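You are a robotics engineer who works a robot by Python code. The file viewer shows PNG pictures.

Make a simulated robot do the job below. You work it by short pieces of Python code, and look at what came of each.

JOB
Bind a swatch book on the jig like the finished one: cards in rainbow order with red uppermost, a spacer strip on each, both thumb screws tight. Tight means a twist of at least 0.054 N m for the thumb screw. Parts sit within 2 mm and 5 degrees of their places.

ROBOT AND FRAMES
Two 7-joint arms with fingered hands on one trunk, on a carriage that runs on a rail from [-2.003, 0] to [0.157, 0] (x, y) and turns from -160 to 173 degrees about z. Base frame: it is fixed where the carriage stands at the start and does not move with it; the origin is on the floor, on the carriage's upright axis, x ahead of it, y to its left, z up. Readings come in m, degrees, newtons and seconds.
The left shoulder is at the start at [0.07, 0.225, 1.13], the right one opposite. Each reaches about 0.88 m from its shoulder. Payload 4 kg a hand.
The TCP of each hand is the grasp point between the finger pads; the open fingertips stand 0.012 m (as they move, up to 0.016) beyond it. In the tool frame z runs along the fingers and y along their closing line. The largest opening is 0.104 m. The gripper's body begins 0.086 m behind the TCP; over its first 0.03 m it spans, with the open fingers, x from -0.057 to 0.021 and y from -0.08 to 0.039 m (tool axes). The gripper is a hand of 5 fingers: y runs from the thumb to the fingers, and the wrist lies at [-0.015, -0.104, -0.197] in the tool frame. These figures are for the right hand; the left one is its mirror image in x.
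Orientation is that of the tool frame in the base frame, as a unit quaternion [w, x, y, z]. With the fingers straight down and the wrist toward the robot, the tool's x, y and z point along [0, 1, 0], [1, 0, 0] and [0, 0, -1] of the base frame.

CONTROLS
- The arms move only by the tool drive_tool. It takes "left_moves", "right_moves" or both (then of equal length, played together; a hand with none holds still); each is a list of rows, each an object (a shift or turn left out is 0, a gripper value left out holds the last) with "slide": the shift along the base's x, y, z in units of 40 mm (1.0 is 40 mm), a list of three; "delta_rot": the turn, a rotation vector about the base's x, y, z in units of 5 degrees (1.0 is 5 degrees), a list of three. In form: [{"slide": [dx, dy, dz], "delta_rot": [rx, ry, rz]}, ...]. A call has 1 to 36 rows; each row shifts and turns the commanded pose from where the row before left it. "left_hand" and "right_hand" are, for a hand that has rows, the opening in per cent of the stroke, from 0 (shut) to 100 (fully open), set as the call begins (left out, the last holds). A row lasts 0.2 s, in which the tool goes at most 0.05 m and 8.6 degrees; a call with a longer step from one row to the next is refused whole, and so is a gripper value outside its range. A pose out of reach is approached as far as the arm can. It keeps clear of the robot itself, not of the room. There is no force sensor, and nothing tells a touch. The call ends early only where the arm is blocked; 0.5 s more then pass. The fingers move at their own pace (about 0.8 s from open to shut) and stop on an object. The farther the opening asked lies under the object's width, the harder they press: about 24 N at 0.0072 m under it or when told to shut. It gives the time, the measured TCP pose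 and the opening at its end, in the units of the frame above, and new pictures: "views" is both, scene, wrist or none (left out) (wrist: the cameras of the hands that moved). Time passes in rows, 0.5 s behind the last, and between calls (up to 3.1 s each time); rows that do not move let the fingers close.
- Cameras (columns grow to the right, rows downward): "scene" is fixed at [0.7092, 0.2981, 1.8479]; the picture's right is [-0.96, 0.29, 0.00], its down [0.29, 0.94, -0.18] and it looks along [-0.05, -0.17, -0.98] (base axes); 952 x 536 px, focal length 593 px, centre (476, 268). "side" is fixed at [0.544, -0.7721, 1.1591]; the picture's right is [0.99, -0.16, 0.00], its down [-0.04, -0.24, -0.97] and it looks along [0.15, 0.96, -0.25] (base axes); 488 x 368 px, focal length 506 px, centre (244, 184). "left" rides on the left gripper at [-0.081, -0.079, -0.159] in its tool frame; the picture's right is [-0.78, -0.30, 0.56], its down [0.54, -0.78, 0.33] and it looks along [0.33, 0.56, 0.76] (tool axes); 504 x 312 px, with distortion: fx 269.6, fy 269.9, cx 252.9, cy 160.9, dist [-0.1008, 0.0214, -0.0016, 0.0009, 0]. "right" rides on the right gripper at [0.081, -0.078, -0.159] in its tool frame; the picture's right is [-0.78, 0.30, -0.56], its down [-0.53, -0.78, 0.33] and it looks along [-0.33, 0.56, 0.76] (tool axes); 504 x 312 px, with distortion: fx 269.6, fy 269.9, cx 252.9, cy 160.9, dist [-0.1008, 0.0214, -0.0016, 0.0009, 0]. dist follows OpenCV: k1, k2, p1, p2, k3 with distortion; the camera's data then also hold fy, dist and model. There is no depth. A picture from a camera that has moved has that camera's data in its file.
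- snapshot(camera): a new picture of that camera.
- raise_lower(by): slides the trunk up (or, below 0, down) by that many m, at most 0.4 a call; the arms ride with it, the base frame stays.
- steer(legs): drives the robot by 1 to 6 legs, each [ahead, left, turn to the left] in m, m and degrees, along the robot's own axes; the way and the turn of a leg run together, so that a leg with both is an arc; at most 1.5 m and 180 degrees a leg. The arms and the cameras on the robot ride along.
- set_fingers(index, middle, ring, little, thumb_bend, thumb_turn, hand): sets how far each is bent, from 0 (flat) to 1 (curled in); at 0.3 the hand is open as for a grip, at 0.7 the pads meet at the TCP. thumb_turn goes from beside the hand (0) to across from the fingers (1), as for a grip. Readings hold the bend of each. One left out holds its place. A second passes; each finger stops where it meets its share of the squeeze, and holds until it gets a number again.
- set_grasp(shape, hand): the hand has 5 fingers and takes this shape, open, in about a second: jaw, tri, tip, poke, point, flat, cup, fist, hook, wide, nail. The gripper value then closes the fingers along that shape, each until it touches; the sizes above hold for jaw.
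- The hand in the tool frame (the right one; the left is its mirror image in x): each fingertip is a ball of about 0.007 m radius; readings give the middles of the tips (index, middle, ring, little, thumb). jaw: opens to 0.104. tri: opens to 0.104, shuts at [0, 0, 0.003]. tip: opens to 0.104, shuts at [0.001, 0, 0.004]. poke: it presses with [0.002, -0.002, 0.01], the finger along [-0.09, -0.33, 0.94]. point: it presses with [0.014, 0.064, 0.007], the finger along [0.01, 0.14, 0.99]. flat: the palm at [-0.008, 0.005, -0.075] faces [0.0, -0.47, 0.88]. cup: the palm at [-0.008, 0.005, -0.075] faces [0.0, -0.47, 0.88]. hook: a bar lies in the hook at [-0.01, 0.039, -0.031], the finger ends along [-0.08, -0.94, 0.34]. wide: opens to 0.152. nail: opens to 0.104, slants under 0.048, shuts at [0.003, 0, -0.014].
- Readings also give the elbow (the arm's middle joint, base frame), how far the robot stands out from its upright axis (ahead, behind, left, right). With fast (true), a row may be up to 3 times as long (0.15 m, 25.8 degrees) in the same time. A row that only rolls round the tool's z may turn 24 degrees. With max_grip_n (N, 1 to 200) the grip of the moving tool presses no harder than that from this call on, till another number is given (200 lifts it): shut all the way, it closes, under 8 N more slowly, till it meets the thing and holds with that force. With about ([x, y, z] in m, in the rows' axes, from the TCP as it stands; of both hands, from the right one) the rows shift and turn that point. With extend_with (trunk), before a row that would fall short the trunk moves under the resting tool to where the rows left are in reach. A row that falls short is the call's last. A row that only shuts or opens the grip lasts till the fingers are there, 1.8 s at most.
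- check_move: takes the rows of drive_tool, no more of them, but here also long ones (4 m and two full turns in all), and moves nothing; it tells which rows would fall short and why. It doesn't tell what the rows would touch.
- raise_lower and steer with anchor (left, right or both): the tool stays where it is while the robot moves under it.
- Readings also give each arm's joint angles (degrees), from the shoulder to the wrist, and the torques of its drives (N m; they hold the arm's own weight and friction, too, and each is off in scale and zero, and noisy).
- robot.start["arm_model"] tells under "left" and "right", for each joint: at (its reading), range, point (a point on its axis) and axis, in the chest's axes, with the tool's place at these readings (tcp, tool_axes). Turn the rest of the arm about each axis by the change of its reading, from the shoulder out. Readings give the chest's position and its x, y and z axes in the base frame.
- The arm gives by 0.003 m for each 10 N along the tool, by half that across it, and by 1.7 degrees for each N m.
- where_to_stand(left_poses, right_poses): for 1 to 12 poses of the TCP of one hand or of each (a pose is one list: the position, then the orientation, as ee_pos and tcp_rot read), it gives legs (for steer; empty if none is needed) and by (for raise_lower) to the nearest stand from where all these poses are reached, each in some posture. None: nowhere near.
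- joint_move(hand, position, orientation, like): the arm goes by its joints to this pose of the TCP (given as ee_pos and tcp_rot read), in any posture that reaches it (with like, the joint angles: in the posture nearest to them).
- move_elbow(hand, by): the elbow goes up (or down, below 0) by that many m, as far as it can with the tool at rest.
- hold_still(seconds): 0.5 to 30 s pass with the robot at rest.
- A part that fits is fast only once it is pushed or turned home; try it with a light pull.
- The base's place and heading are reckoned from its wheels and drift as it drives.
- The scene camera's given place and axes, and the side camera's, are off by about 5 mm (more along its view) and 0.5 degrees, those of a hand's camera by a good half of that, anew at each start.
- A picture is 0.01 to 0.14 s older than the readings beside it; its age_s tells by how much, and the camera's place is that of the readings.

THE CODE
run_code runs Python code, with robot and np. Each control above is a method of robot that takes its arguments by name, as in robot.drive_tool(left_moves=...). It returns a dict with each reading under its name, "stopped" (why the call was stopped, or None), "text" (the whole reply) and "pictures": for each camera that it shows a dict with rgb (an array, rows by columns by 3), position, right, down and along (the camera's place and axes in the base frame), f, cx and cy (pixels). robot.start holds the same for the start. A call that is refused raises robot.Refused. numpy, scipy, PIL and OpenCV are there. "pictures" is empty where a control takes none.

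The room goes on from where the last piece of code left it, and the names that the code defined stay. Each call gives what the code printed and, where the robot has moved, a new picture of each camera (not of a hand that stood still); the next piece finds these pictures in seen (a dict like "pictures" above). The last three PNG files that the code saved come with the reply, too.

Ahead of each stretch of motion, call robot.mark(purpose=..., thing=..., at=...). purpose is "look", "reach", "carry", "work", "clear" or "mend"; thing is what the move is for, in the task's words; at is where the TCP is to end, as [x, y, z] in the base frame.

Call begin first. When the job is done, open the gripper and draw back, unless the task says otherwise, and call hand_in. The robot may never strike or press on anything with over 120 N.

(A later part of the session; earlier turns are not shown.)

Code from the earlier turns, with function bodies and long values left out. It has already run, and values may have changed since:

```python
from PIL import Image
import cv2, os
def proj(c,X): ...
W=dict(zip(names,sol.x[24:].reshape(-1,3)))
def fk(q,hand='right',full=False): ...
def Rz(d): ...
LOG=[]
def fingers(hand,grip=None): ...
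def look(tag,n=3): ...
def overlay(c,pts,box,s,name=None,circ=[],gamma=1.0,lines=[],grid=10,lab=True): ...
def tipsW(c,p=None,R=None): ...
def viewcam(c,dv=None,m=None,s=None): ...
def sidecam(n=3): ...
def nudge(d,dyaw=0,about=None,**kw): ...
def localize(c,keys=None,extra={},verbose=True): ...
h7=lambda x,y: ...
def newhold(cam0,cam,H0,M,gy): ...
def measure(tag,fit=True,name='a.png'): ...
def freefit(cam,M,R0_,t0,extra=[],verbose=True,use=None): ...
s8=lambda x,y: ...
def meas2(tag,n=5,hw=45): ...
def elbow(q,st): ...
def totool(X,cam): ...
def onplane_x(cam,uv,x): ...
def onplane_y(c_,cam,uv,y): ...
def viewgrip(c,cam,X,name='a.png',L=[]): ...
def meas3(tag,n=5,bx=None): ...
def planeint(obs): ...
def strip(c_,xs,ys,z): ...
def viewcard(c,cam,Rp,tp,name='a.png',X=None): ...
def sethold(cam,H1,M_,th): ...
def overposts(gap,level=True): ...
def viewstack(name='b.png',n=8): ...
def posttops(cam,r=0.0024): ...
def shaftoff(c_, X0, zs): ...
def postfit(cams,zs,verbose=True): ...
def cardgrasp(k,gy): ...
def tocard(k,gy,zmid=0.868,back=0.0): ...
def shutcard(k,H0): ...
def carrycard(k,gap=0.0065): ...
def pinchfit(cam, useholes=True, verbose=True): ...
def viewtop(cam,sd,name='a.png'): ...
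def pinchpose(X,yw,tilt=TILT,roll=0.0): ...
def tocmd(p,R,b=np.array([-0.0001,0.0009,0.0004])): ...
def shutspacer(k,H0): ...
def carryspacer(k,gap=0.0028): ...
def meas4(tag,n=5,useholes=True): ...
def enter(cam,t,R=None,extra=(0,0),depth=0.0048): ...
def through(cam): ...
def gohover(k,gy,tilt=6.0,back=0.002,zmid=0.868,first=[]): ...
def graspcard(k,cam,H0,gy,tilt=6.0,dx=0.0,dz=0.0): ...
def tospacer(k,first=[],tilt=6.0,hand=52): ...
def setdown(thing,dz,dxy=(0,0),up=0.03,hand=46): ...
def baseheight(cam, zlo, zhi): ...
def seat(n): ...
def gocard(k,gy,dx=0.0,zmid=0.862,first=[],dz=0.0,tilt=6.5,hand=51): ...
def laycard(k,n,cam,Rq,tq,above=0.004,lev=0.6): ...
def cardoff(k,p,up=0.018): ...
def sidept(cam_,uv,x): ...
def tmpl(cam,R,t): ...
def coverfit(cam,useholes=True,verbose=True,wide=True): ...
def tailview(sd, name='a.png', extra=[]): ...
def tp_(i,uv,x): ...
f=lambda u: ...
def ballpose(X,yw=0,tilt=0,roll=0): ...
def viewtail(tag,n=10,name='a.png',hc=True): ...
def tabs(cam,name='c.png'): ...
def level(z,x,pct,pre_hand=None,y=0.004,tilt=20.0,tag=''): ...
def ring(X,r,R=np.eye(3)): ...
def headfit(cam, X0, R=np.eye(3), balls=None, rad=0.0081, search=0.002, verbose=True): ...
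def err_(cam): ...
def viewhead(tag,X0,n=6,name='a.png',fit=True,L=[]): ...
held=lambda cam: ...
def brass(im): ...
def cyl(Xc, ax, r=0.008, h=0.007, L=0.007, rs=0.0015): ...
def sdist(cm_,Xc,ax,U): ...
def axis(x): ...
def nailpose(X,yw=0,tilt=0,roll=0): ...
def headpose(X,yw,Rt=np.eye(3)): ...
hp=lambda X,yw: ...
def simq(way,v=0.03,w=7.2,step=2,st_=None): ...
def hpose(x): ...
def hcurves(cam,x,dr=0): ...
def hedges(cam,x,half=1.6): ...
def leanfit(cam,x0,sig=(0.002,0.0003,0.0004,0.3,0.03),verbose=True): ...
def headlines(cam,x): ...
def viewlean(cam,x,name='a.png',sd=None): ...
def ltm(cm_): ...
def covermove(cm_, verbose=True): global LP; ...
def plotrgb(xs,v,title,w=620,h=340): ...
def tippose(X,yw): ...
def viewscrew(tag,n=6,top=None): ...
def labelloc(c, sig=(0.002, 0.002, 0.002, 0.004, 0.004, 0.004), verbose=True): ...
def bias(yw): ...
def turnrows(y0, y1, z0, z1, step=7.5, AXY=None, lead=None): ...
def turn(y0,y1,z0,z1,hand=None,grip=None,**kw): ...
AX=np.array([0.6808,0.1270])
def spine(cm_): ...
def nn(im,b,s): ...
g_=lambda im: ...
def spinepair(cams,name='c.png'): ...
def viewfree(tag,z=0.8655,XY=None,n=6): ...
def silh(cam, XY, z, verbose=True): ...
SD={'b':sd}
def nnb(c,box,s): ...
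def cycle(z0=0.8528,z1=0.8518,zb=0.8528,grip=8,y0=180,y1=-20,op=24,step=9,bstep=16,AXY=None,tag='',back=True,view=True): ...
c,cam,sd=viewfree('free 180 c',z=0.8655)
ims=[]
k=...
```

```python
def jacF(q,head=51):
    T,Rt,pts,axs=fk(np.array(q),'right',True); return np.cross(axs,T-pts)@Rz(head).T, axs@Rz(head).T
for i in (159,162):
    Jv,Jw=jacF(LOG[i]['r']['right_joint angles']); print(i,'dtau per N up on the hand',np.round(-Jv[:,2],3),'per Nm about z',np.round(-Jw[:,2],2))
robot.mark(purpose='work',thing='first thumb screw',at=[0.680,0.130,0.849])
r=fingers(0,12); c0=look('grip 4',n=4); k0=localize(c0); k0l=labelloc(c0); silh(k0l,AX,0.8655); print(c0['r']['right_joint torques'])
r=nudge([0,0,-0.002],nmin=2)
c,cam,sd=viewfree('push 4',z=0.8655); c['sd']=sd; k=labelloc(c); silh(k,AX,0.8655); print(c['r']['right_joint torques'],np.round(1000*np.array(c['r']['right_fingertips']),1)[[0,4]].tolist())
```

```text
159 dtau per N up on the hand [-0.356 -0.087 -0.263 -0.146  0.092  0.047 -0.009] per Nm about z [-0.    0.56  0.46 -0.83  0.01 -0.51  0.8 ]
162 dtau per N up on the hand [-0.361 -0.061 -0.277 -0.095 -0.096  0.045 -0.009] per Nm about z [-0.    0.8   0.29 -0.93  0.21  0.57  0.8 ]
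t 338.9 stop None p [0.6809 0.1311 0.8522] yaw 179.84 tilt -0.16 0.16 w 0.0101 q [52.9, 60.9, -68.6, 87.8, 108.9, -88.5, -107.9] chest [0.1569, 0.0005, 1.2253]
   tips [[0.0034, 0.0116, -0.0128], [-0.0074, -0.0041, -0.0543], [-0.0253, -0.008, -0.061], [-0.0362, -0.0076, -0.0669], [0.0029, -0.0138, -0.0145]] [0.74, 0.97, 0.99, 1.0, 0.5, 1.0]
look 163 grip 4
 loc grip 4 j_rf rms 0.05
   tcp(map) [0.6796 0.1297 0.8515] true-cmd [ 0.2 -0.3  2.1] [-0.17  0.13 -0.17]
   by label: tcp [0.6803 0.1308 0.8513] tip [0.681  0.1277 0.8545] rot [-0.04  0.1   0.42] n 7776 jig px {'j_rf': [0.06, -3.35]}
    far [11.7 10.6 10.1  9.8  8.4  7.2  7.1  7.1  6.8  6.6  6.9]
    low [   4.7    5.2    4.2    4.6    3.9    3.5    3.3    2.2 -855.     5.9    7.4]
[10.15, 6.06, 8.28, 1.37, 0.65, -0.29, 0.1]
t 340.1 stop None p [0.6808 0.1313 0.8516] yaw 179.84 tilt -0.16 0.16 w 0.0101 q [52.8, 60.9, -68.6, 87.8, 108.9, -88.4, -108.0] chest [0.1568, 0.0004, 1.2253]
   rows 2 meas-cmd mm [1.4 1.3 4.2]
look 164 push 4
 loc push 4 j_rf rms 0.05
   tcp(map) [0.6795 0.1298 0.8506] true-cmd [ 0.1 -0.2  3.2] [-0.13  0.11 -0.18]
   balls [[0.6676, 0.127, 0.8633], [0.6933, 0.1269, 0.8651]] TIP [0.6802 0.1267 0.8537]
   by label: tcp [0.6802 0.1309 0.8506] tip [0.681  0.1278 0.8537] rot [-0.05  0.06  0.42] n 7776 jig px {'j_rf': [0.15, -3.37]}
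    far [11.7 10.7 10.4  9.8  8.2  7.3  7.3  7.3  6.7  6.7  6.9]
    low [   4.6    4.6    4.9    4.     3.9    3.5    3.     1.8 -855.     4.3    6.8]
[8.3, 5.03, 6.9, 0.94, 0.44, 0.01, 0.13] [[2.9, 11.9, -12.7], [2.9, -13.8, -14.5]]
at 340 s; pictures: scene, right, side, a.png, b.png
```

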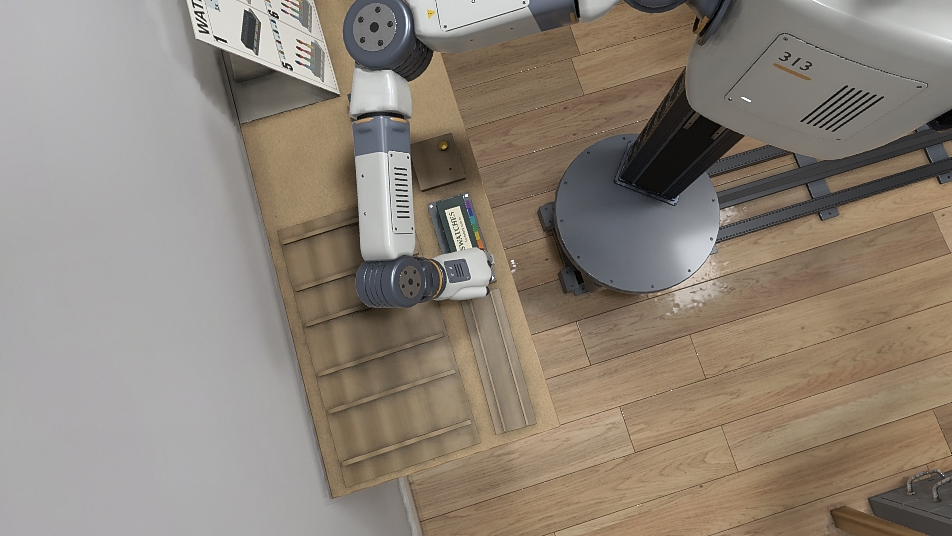

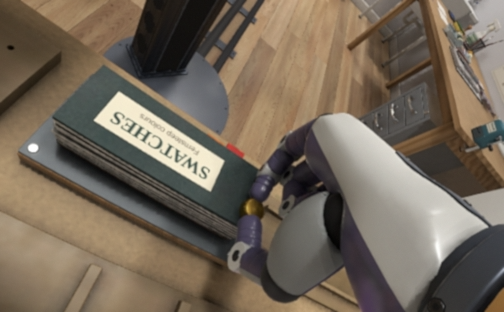

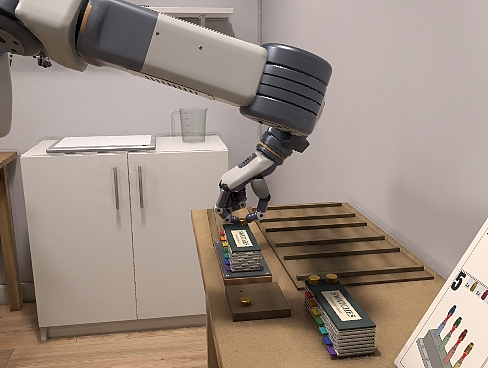

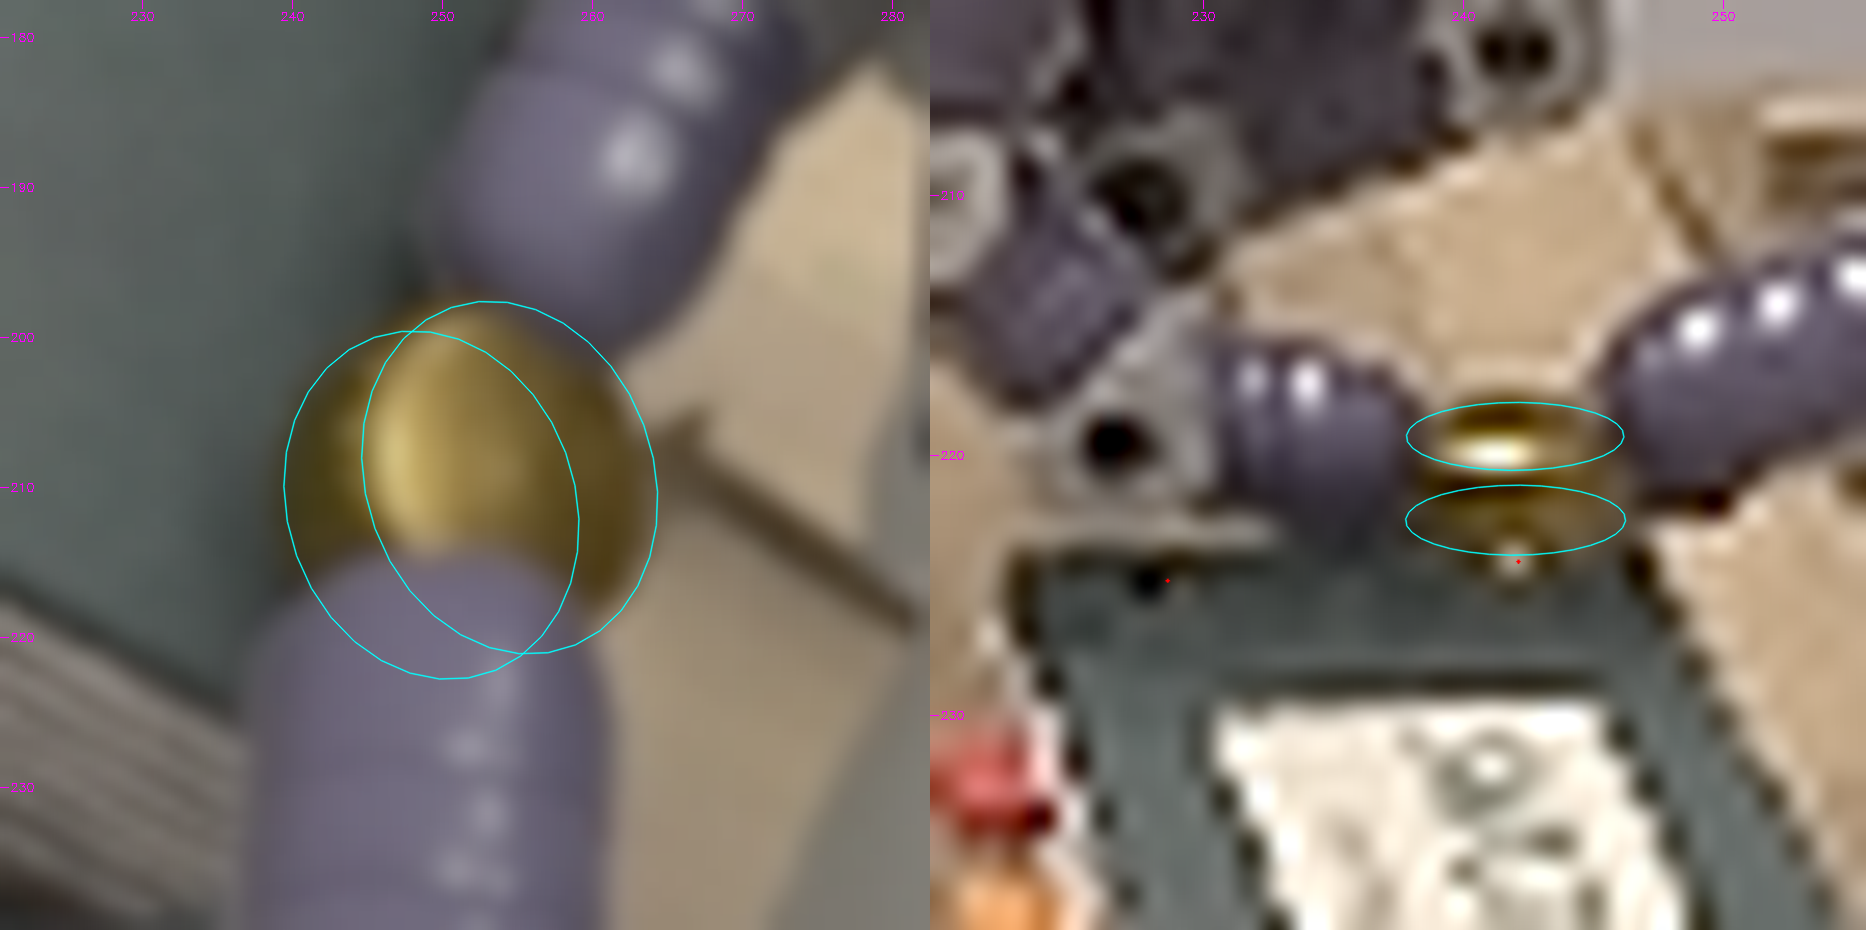

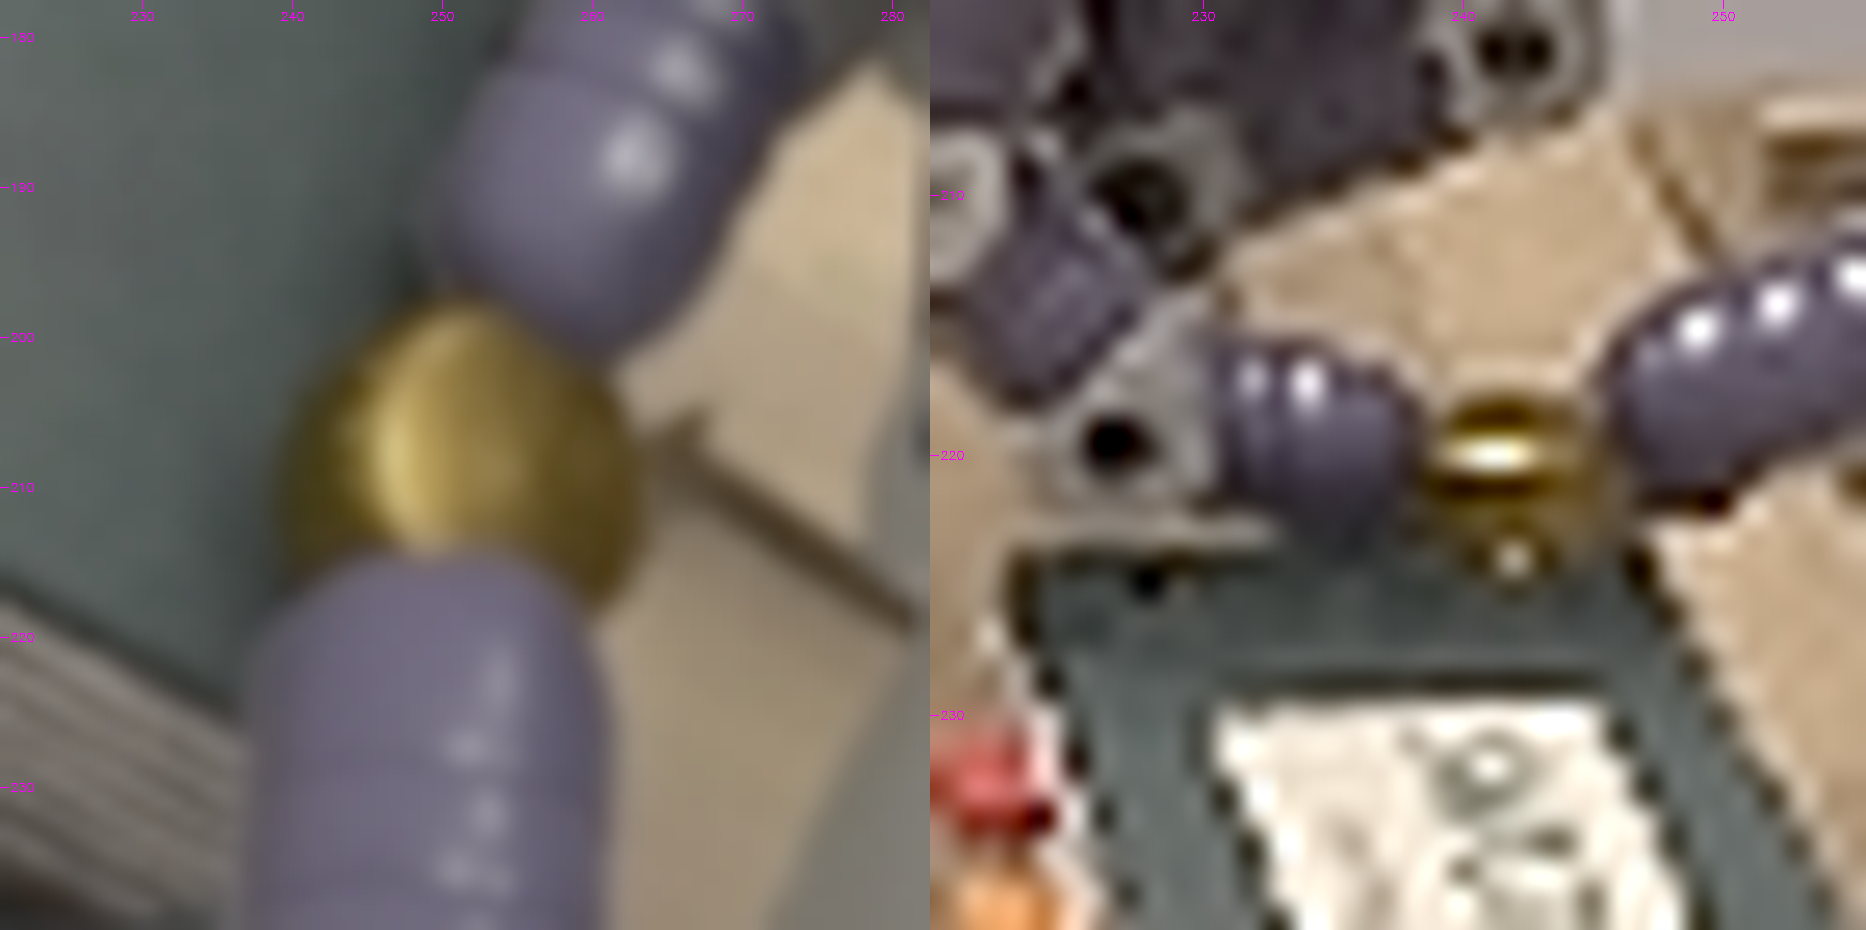

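```python
r=turn(180,-20,0.8508,0.8506,step=7.5)
c,cam,sd=viewfree('stroke 4 end',z=0.8655); c['sd']=sd; silh(cam,AX,0.865); print(c['r']['right_joint torques'],np.round(1000*np.array(c['r']['right_fingertips']),1)[[0,4]].tolist())
spinepair([viewcam(LOG[159]),viewcam(LOG[161]),cam])
```

```text
t 346.1 stop None p [0.6814 0.1231 0.8507] yaw -19.95 tilt -0.30 0.63 w 0.0101 q [35.9, 56.8, -61.4, 122.3, 26.8, -110.9, 124.4] chest [0.1566, 0.0005, 1.2259]
   rows 28 meas-cmd mm [ 1.3025 -0.4475  3.5   ] [7.09, 5.36, 5.51, 1.59, -0.21, -0.31, 0.1]
look 165 stroke 4 end
 loc stroke 4 end j_lf j_ln j_rn rms 0.16
   tcp(map) [0.6807 0.1236 0.85  ] true-cmd [0.6 0.1 2.8] [ 0.3  -0.33  0.  ]
   balls [[0.6929, 0.1229, 0.8631], [0.6687, 0.131, 0.8645]] TIP [0.6811 0.1268 0.8531]
    far [9.2 9.2 8.9 8.7 8.7 8.6 8.5 7.9 7.3 6.9 6.6]
    low [   1.2    1.2    1.3    1.4    1.3    1.2    0.9   -0.7 -855.  -855.     7. ]
[7.09, 5.36, 5.51, 1.59, -0.21, -0.31, 0.1] [[3.6, 11.7, -13.0], [2.9, -13.8, -14.5]]
at 346 s; pictures: scene, right, side, a.png, b.png, c.png
```

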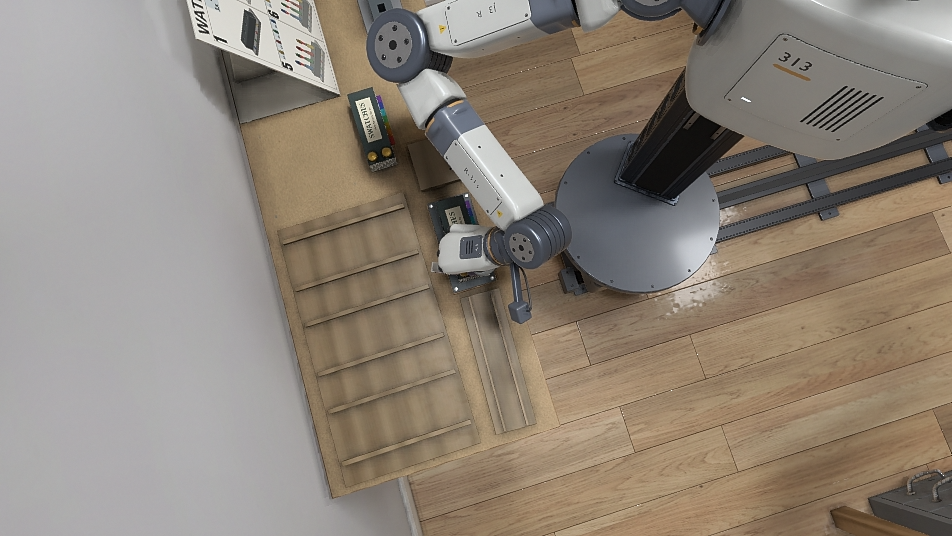

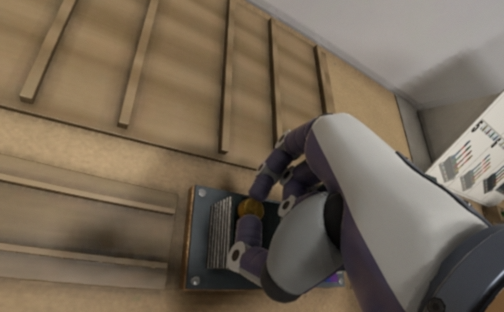

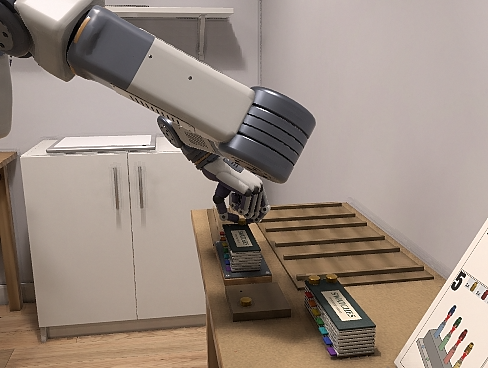

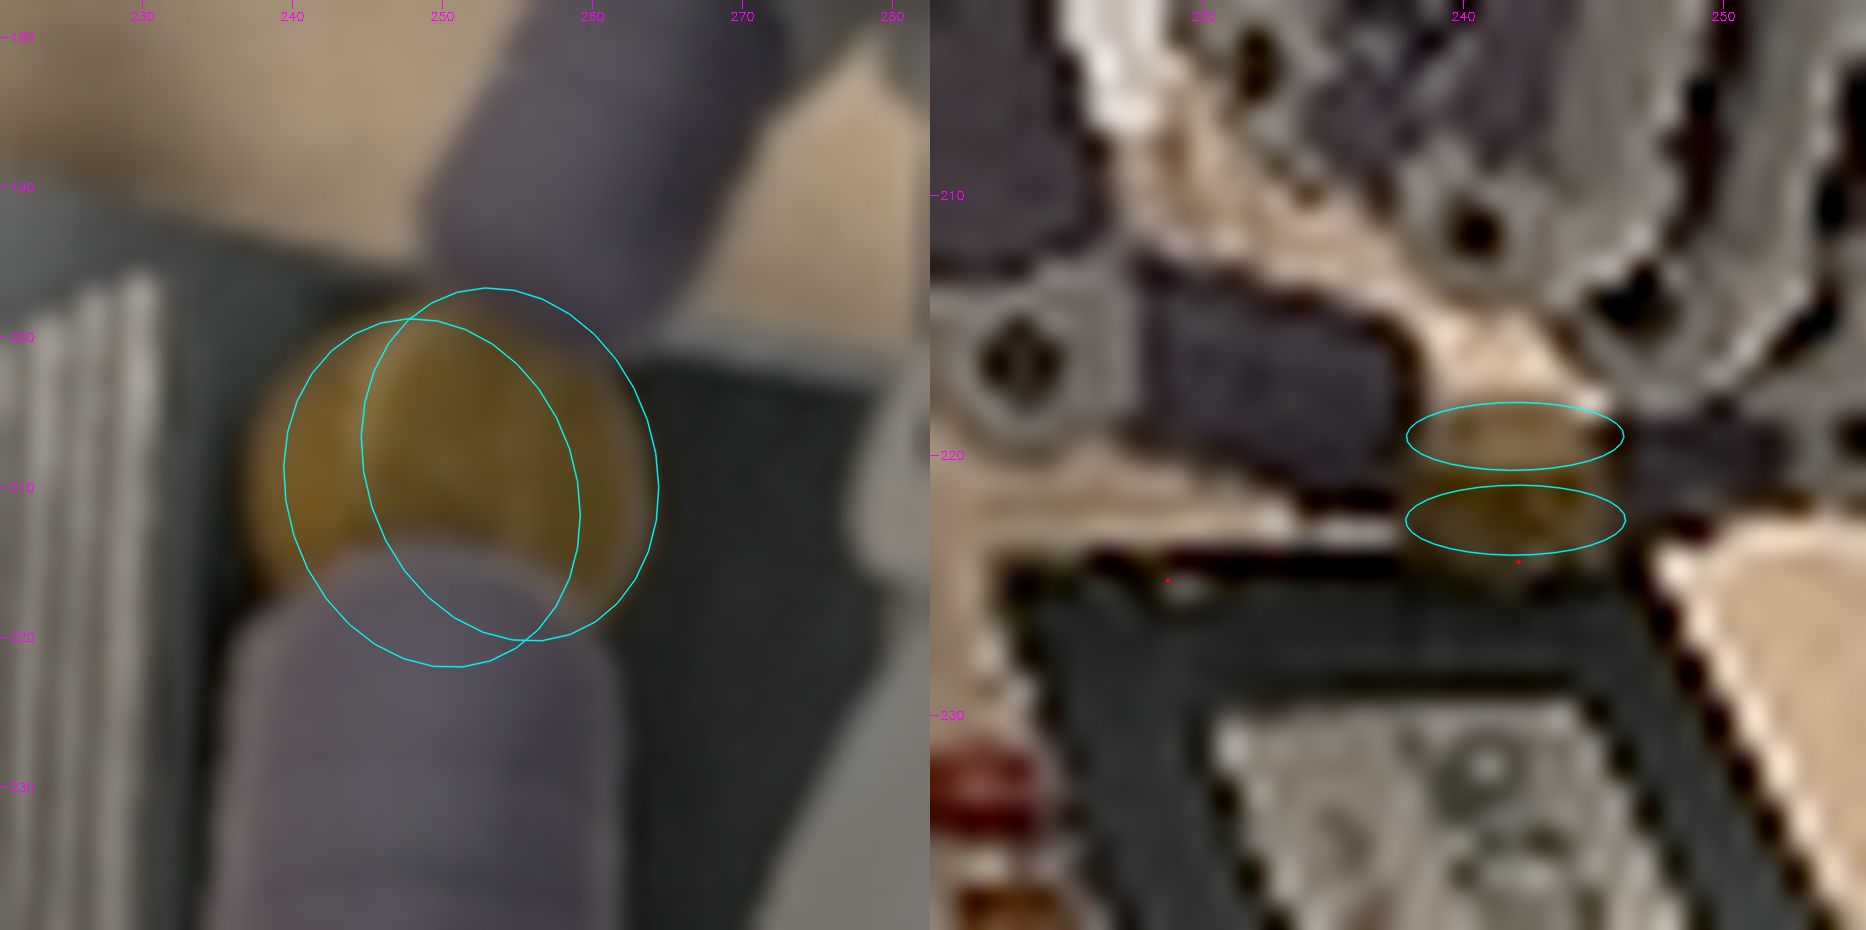

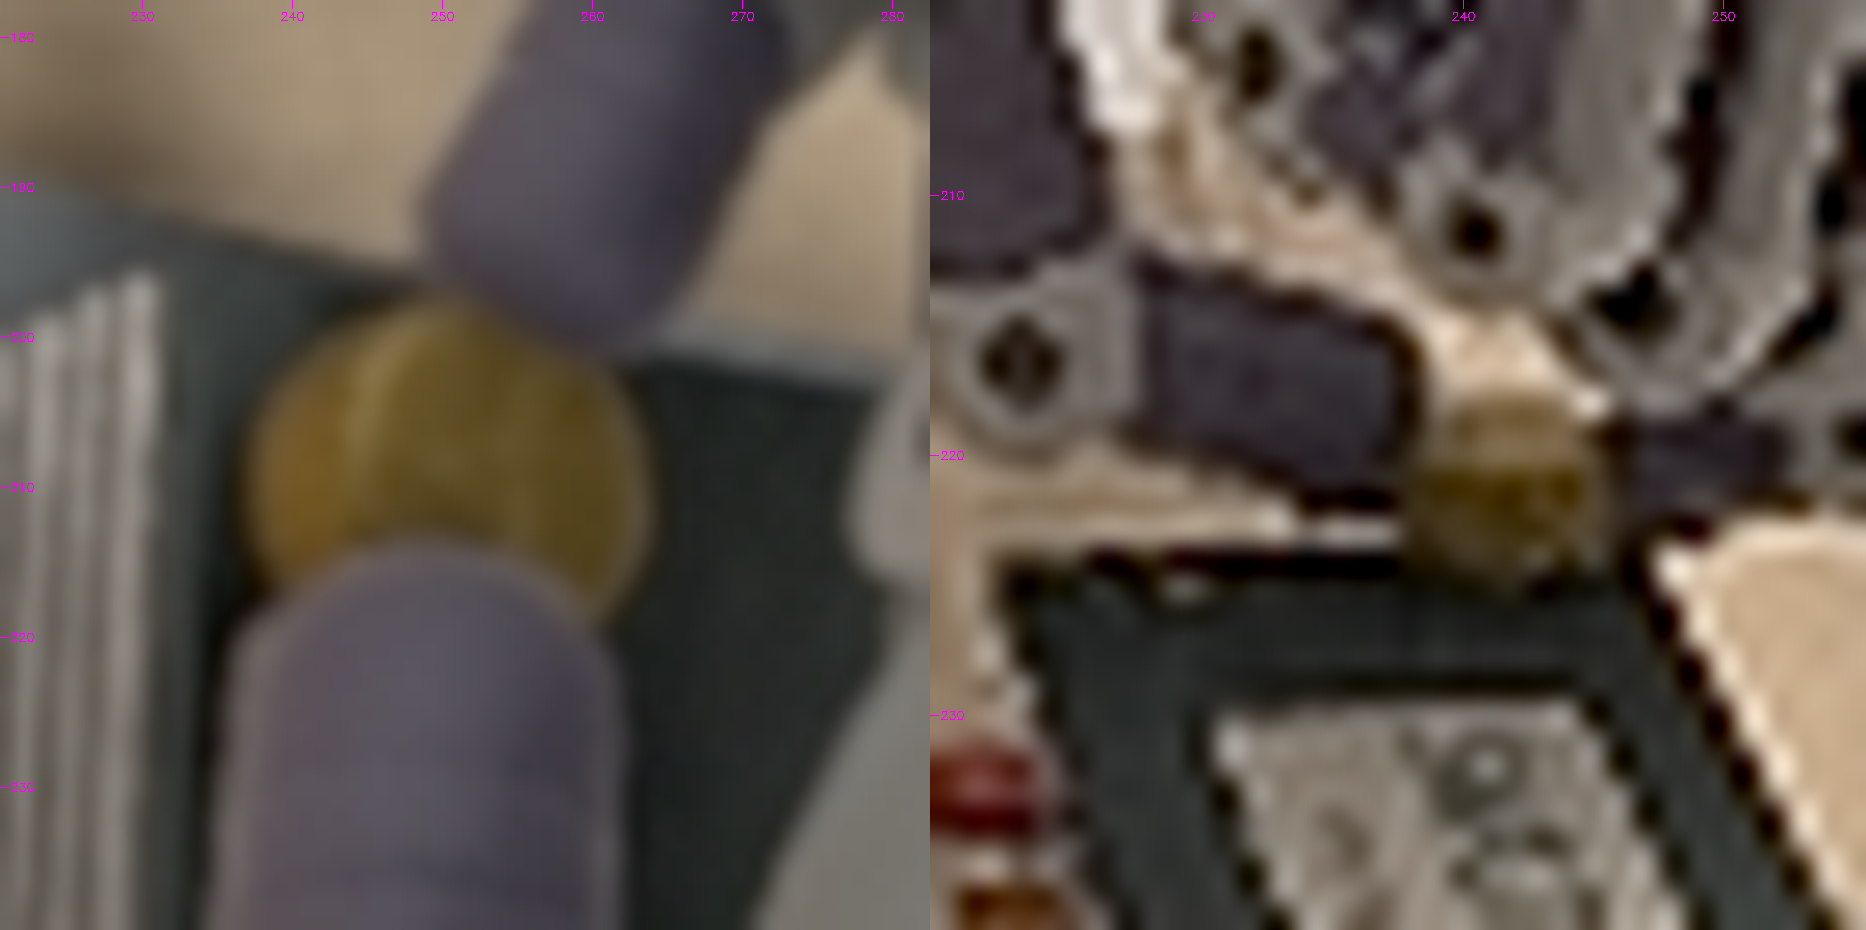

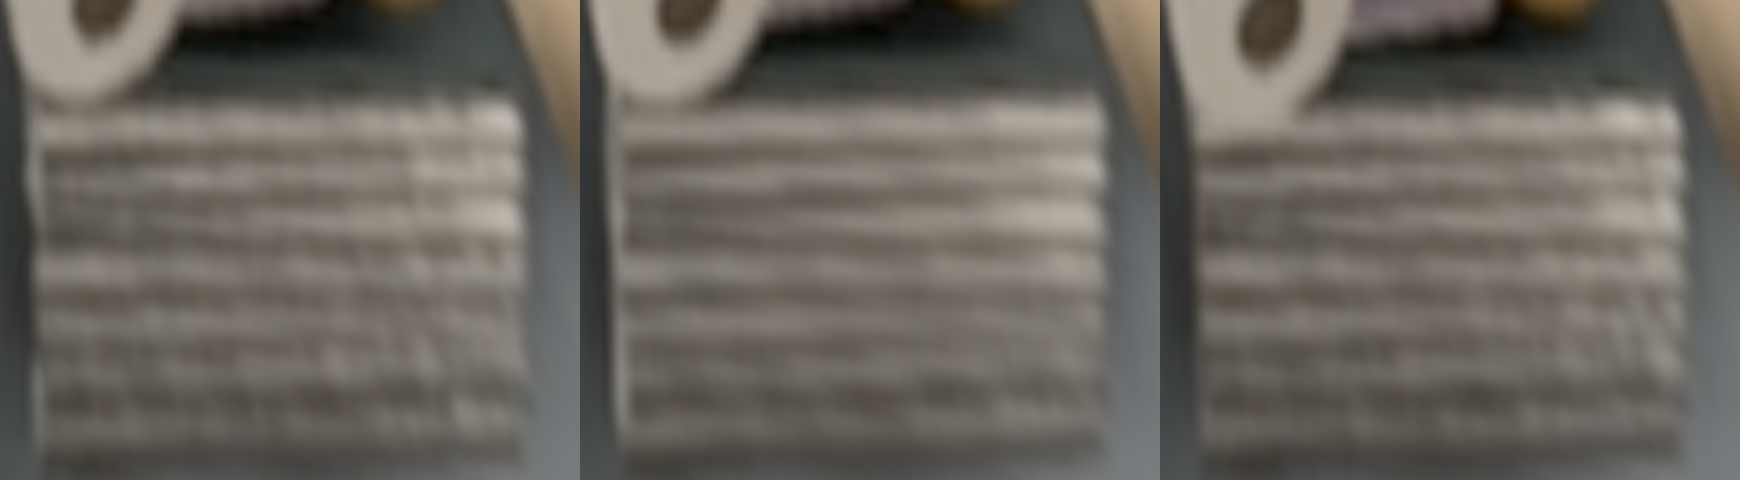

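```python
robot.mark(purpose='work',thing='first thumb screw',at=[0.680,0.130,0.851])
r=turn(-20,180,0.8537,0.8530,hand=24,step=16,lead=[0.8527,0.8537])
c,cam,sd=viewfree('free 180 d',z=0.865); c['sd']=sd; x=covermove(cam); k=labelloc(c); silh(k,AX,0.8655); silh(cam,AX,0.8655)
Image.fromarray(np.hstack([nnb(LOG[162]['sd'],(220,210,250,232),30),nnb(sd,(220,210,250,232),30)])).save('b.png')
Image.fromarray(np.hstack([overlay(LOG[162]['sd'],{},(208,208,276,284),13,None,gamma=0.7),overlay(sd,{},(208,208,276,284),13,None,gamma=0.7)])).save('c.png')
```

```text
t 350.0 stop None p [0.6807 0.1292 0.8521] yaw 179.84 tilt -0.32 0.32 w 0.0252 q [54.7, 61.3, -71.0, 87.8, 110.0, -88.0, -108.1] chest [0.157, 0.0004, 1.2258]
   rows 16 meas-cmd mm [ 1.3 -0.8  2.5] [10.68, 5.55, 8.58, 1.38, 0.68, -0.36, 0.04]
look 166 free 180 d
 loc free 180 d j_rf rms 0.03
   tcp(map) [0.6795 0.1294 0.8518] true-cmd [ 0.1 -0.6  2.2] [-0.25  0.26 -0.13]
   balls [[0.6601, 0.128, 0.8646], [0.6996, 0.1276, 0.8671]] TIP [0.6802 0.1263 0.8549]
   cover moved [-1.24 -1.07] yaw -0.38 n 7776 cost/n 0.06
   by label: tcp [0.6807 0.1305 0.8518] tip [0.6814 0.1274 0.8549] rot [-0.05  0.13  0.36] n 7776 jig px {'j_rf': [0.34, -3.64]}
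    far [10.4  9.9  9.2  9.   7.9  7.6  7.7  8.4  8.3  7.9  7.5]
    low [5.  4.9 4.6 4.1 3.6 3.2 2.7 2.1 1.6 1.3 0.5]
    far [8.6 9.5 9.  8.7 8.8 8.1 7.8 8.1 8.7 9.7 9.6]
    low [4.  3.3 3.2 3.1 3.1 3.  2.7 2.6 2.6 2.3 2.7]
at 350 s; pictures: scene, right, side, a.png, b.png, c.png
```

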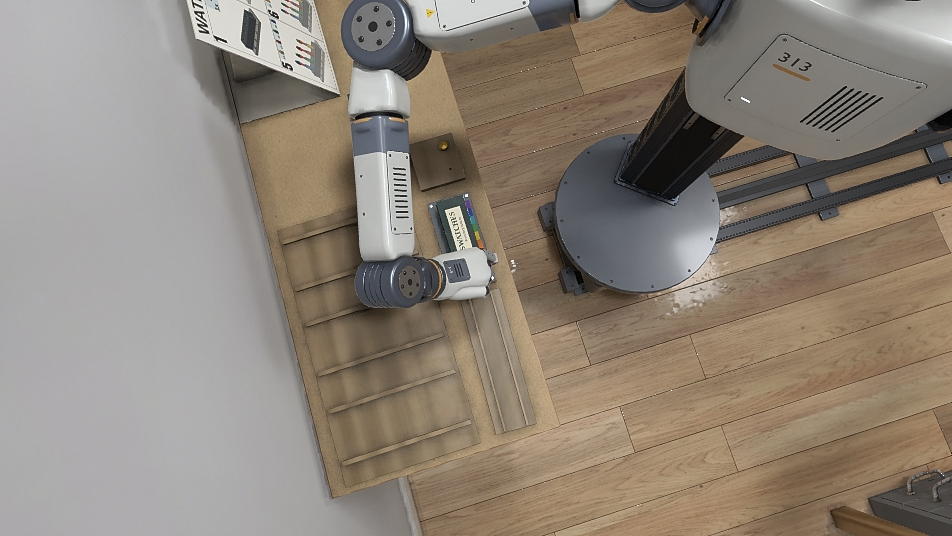

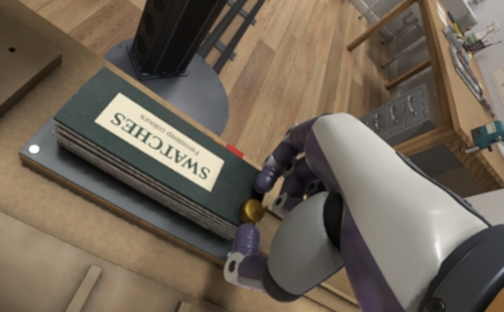

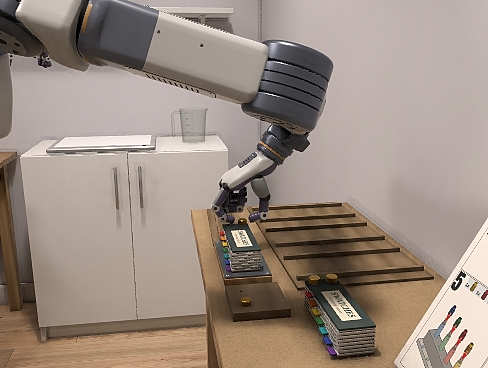

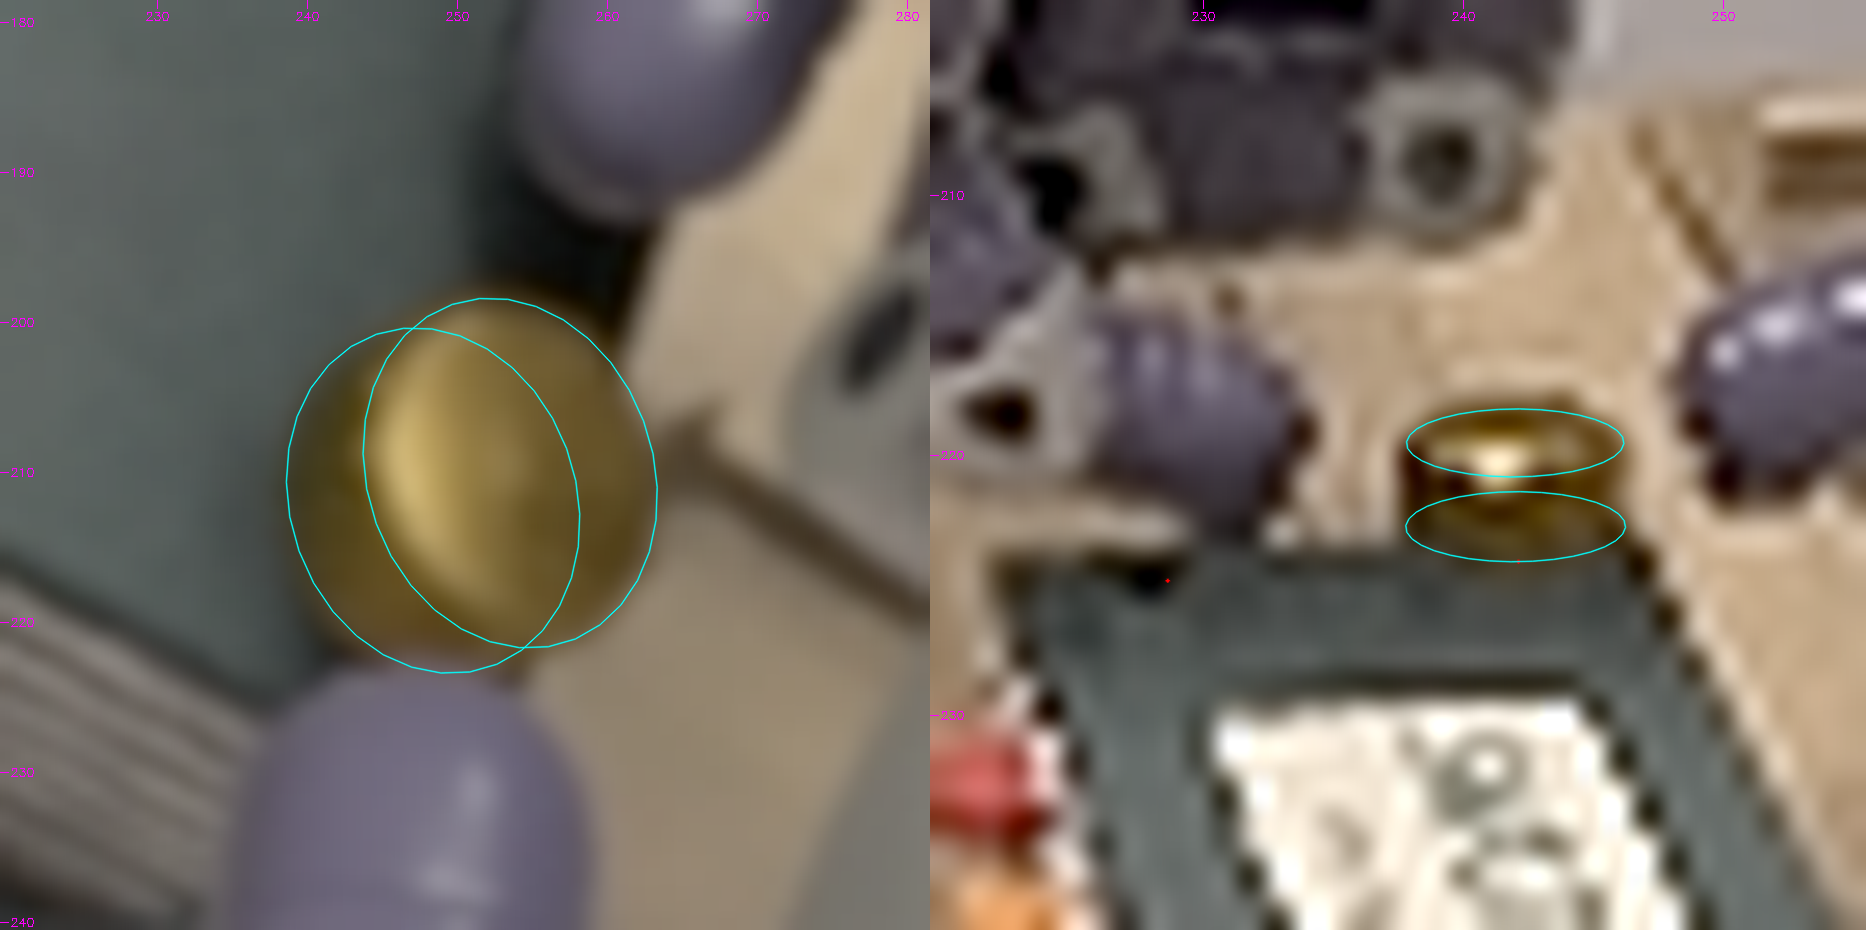

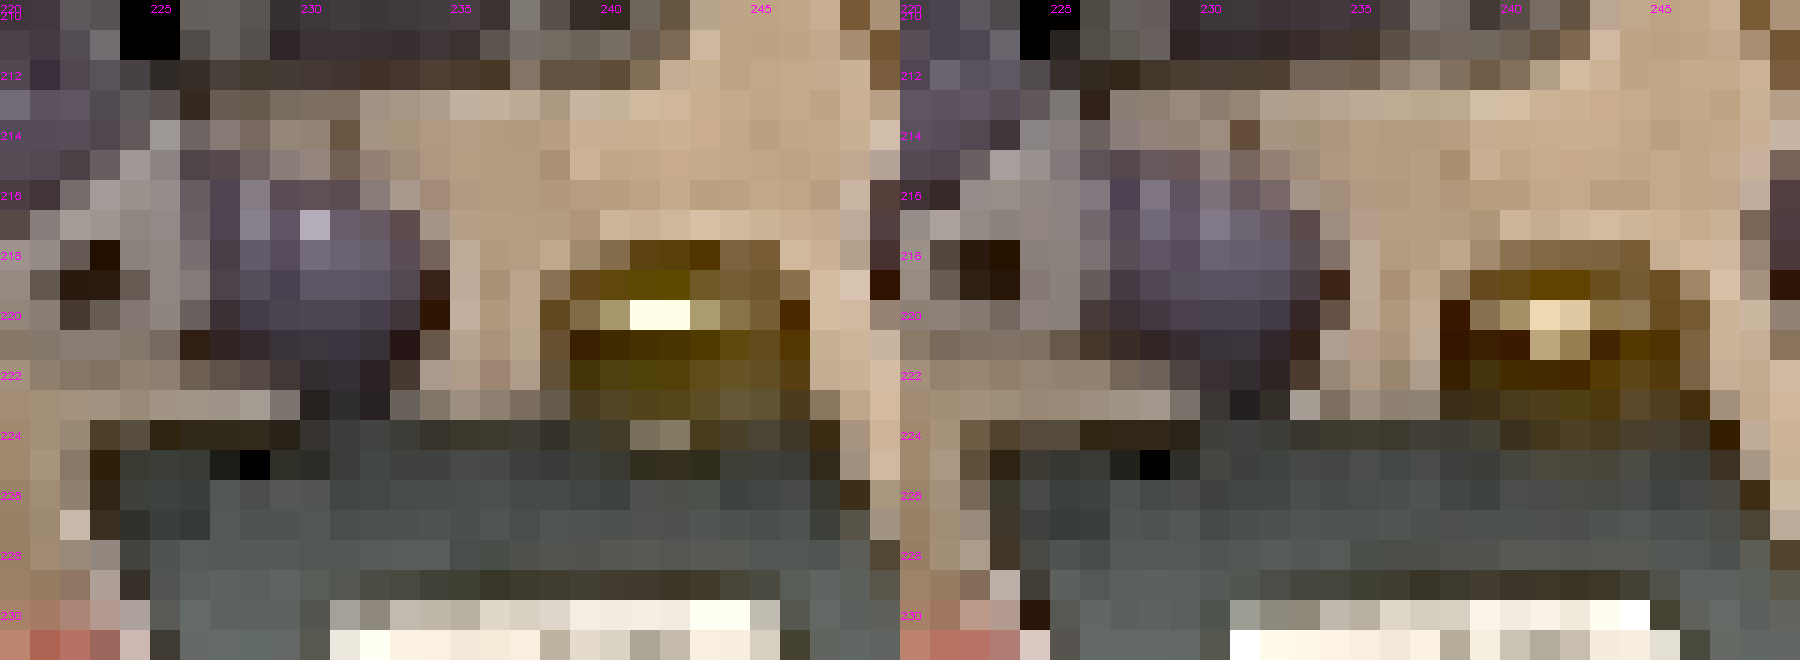

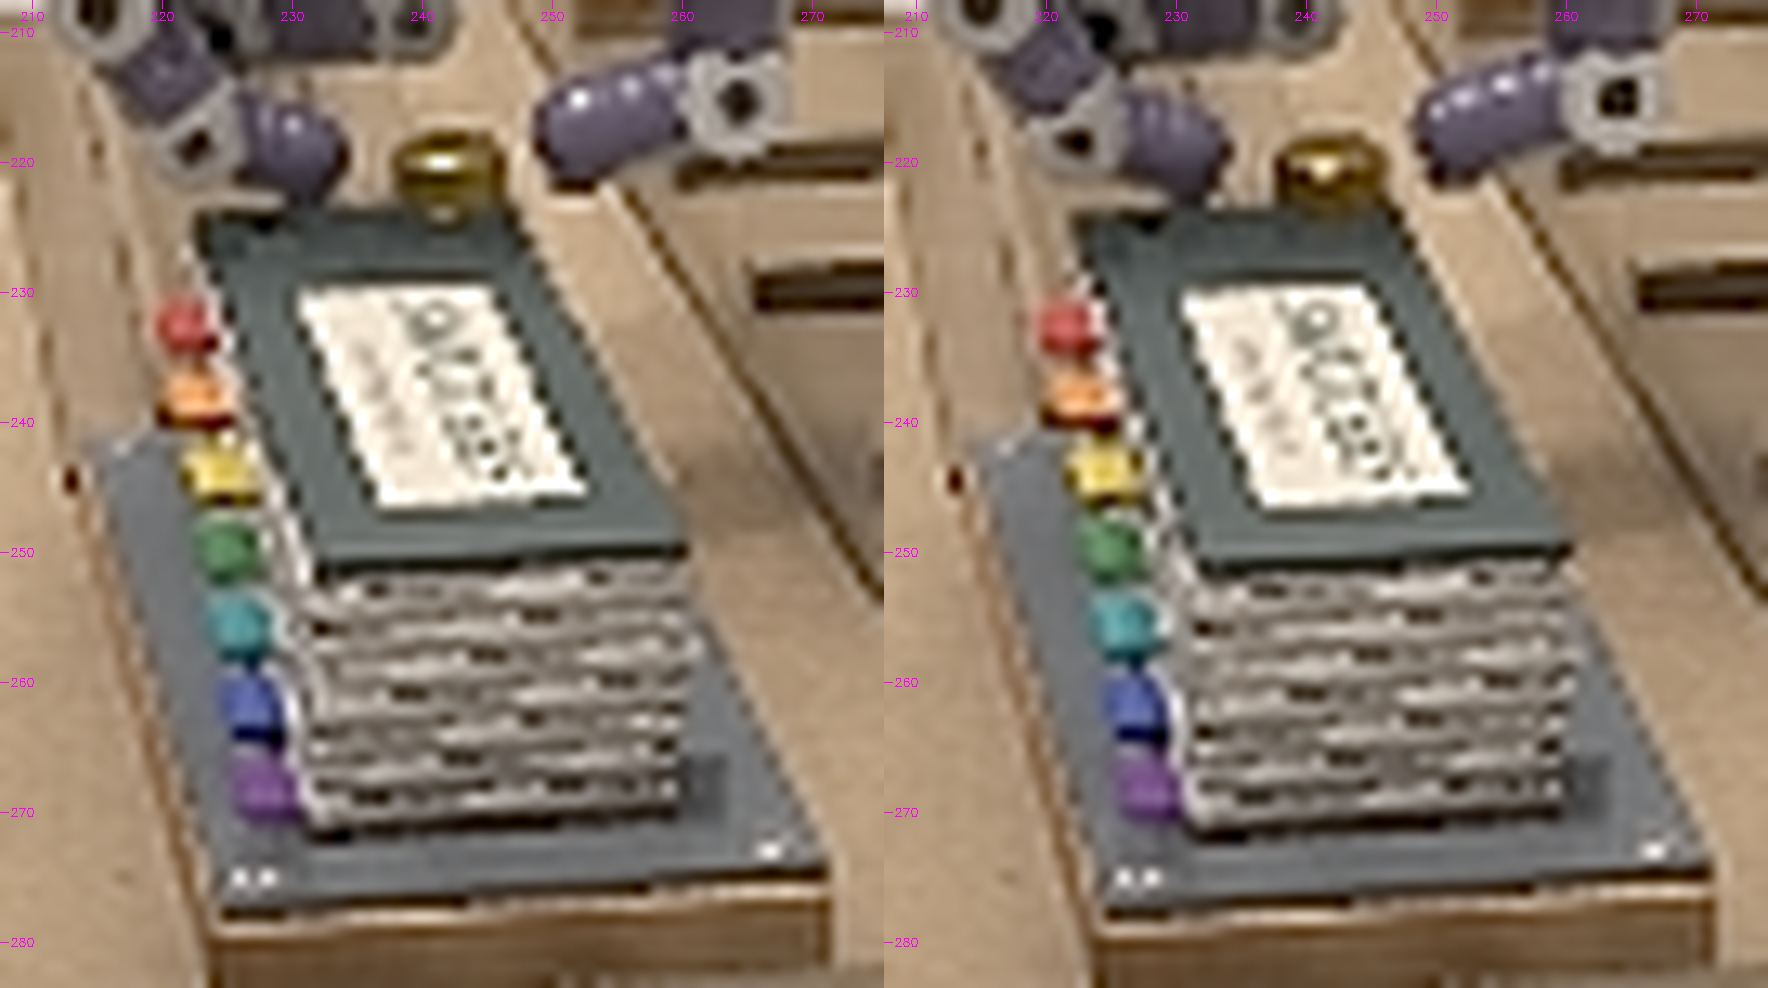

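```python
def cycle(z0=0.8519,z1=0.8511,zb=0.8519,grip=10,y0=180,y1=-20,op=24,step=8.5,bstep=16,AXY=None,tag='',back=True):
    fingers(0,grip)
    turn(y0,y1,z0,z1,step=step,AXY=AXY)
    c=look('stroke end '+tag,n=4); cam=localize(c); c['sd']=sidecam(6); T=np.array(tipsW(c,cam['tp'],cam['tR'])); print('   balls',np.round(T[[0,4]],4).tolist())
    silh(cam,AX if AXY is None else AXY,0.865)
    if back: turn(y1,y0,zb+0.0015,zb,hand=op,step=bstep,lead=[zb+0.0008,zb+0.0015],AXY=AXY)
    return c,cam
def afterfree(tag,z=0.8645):
    c,cam,sd=viewfree(tag,z=z); c['sd']=sd; x=covermove(cam); k=labelloc(c,verbose=False); silh(k,AX,z+0.0005); return c,cam,sd
def headstrip(idx,box=(234,214,250,230),name='b.png'):
    ims=[nnb(LOG[i]['sd'],box,min(29,1880//(len(idx)*(box[2]-box[0])))) for i in idx]; Image.fromarray(np.hstack(ims)).save(name)
LOG[160]['sd']=SD['b']; FR=[160,162,166]
robot.mark(purpose='work',thing='first thumb screw',at=[0.680,0.130,0.8505])
nudge([0,0,-0.0011])
cycle(tag='5'); c,cam,sd=afterfree('free 180 e'); FR.append(len(LOG)-1)
headstrip(FR)
```

```text
t 350.6 stop None p [0.6798 0.1287 0.8513] yaw 179.76 tilt -0.32 0.49 w 0.0252 q [54.6, 61.2, -71.0, 87.7, 109.9, -87.8, -108.0] chest [0.157, 0.0004, 1.2258]
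   rows 1 meas-cmd mm [ 0.4 -1.3  2.8]
t 351.7 stop None p [0.6799 0.1287 0.851 ] yaw 179.84 tilt -0.32 0.49 w 0.0125 q [54.6, 61.2, -71.0, 87.7, 109.9, -87.8, -108.0] chest [0.1571, 0.0005, 1.2257]
   tips [[0.0026, 0.0119, -0.0144], [-0.0078, -0.0048, -0.05], [-0.0256, -0.0079, -0.0577], [-0.0364, -0.0083, -0.0638], [0.0028, -0.0152, -0.0158]] [0.74, 0.95, 0.97, 0.98, 0.5, 1.0]
t 357.1 stop None p [0.6804 0.1233 0.8509] yaw -20.04 tilt 0.08 0.48 w 0.0102 q [36.2, 57.2, -61.5, 122.5, 27.6, -110.7, 124.5] chest [0.156, 0.0002, 1.2242]
   rows 25 meas-cmd mm [ 0.3025 -0.2475  3.2   ] [7.59, 6.56, 6.53, 1.88, -0.33, -0.44, 0.05]
look 167 stroke end 5
 loc stroke end 5 j_lf j_ln j_rn rms 0.09
   tcp(map) [0.6806 0.1225 0.8508] true-cmd [ 0.5 -1.1  3.1] [ 0.26 -0.07 -0.1 ]
   balls [[0.6928, 0.1214, 0.8638], [0.6684, 0.1296, 0.8663]]
    far [11.1 10.7 10.6 10.4 10.   9.9  9.5  8.3  7.5  7.2  7.3]
    low [   3.6    3.8    3.8    3.7    3.5    3.2    2.9    2.    -2.1 -855.     6.2]
t 361.1 stop None p [0.6809 0.1301 0.8524] yaw 179.92 tilt -0.08 0.57 w 0.0256 q [54.6, 61.3, -70.8, 88.1, 109.7, -88.0, -107.8] chest [0.1563, -0.0, 1.2238]
   rows 16 meas-cmd mm [1.5 0.1 3.9] [9.7, 6.67, 8.39, 1.15, 0.86, -0.19, 0.04]
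look 168 free 180 e
 loc free 180 e j_rf rms 0.05
   tcp(map) [0.6796 0.1291 0.8515] true-cmd [ 0.2 -0.9  3. ] [-0.38  0.1  -0.09]
   balls [[0.6602, 0.1257, 0.8657], [0.6999, 0.1274, 0.8665]] TIP [0.6803 0.126  0.8546]
   cover moved [-0.97 -1.82] yaw -0.73 n 7776 cost/n 0.06
    far [9.2 9.9 9.7 8.4 7.3 7.4 7.6 8.4 7.5 6.8 6.7]
    low [4.3 5.2 4.1 3.8 3.2 2.6 2.1 1.6 1.2 0.8 0. ]
at 361 s; pictures: scene, side, a.png, b.png
```

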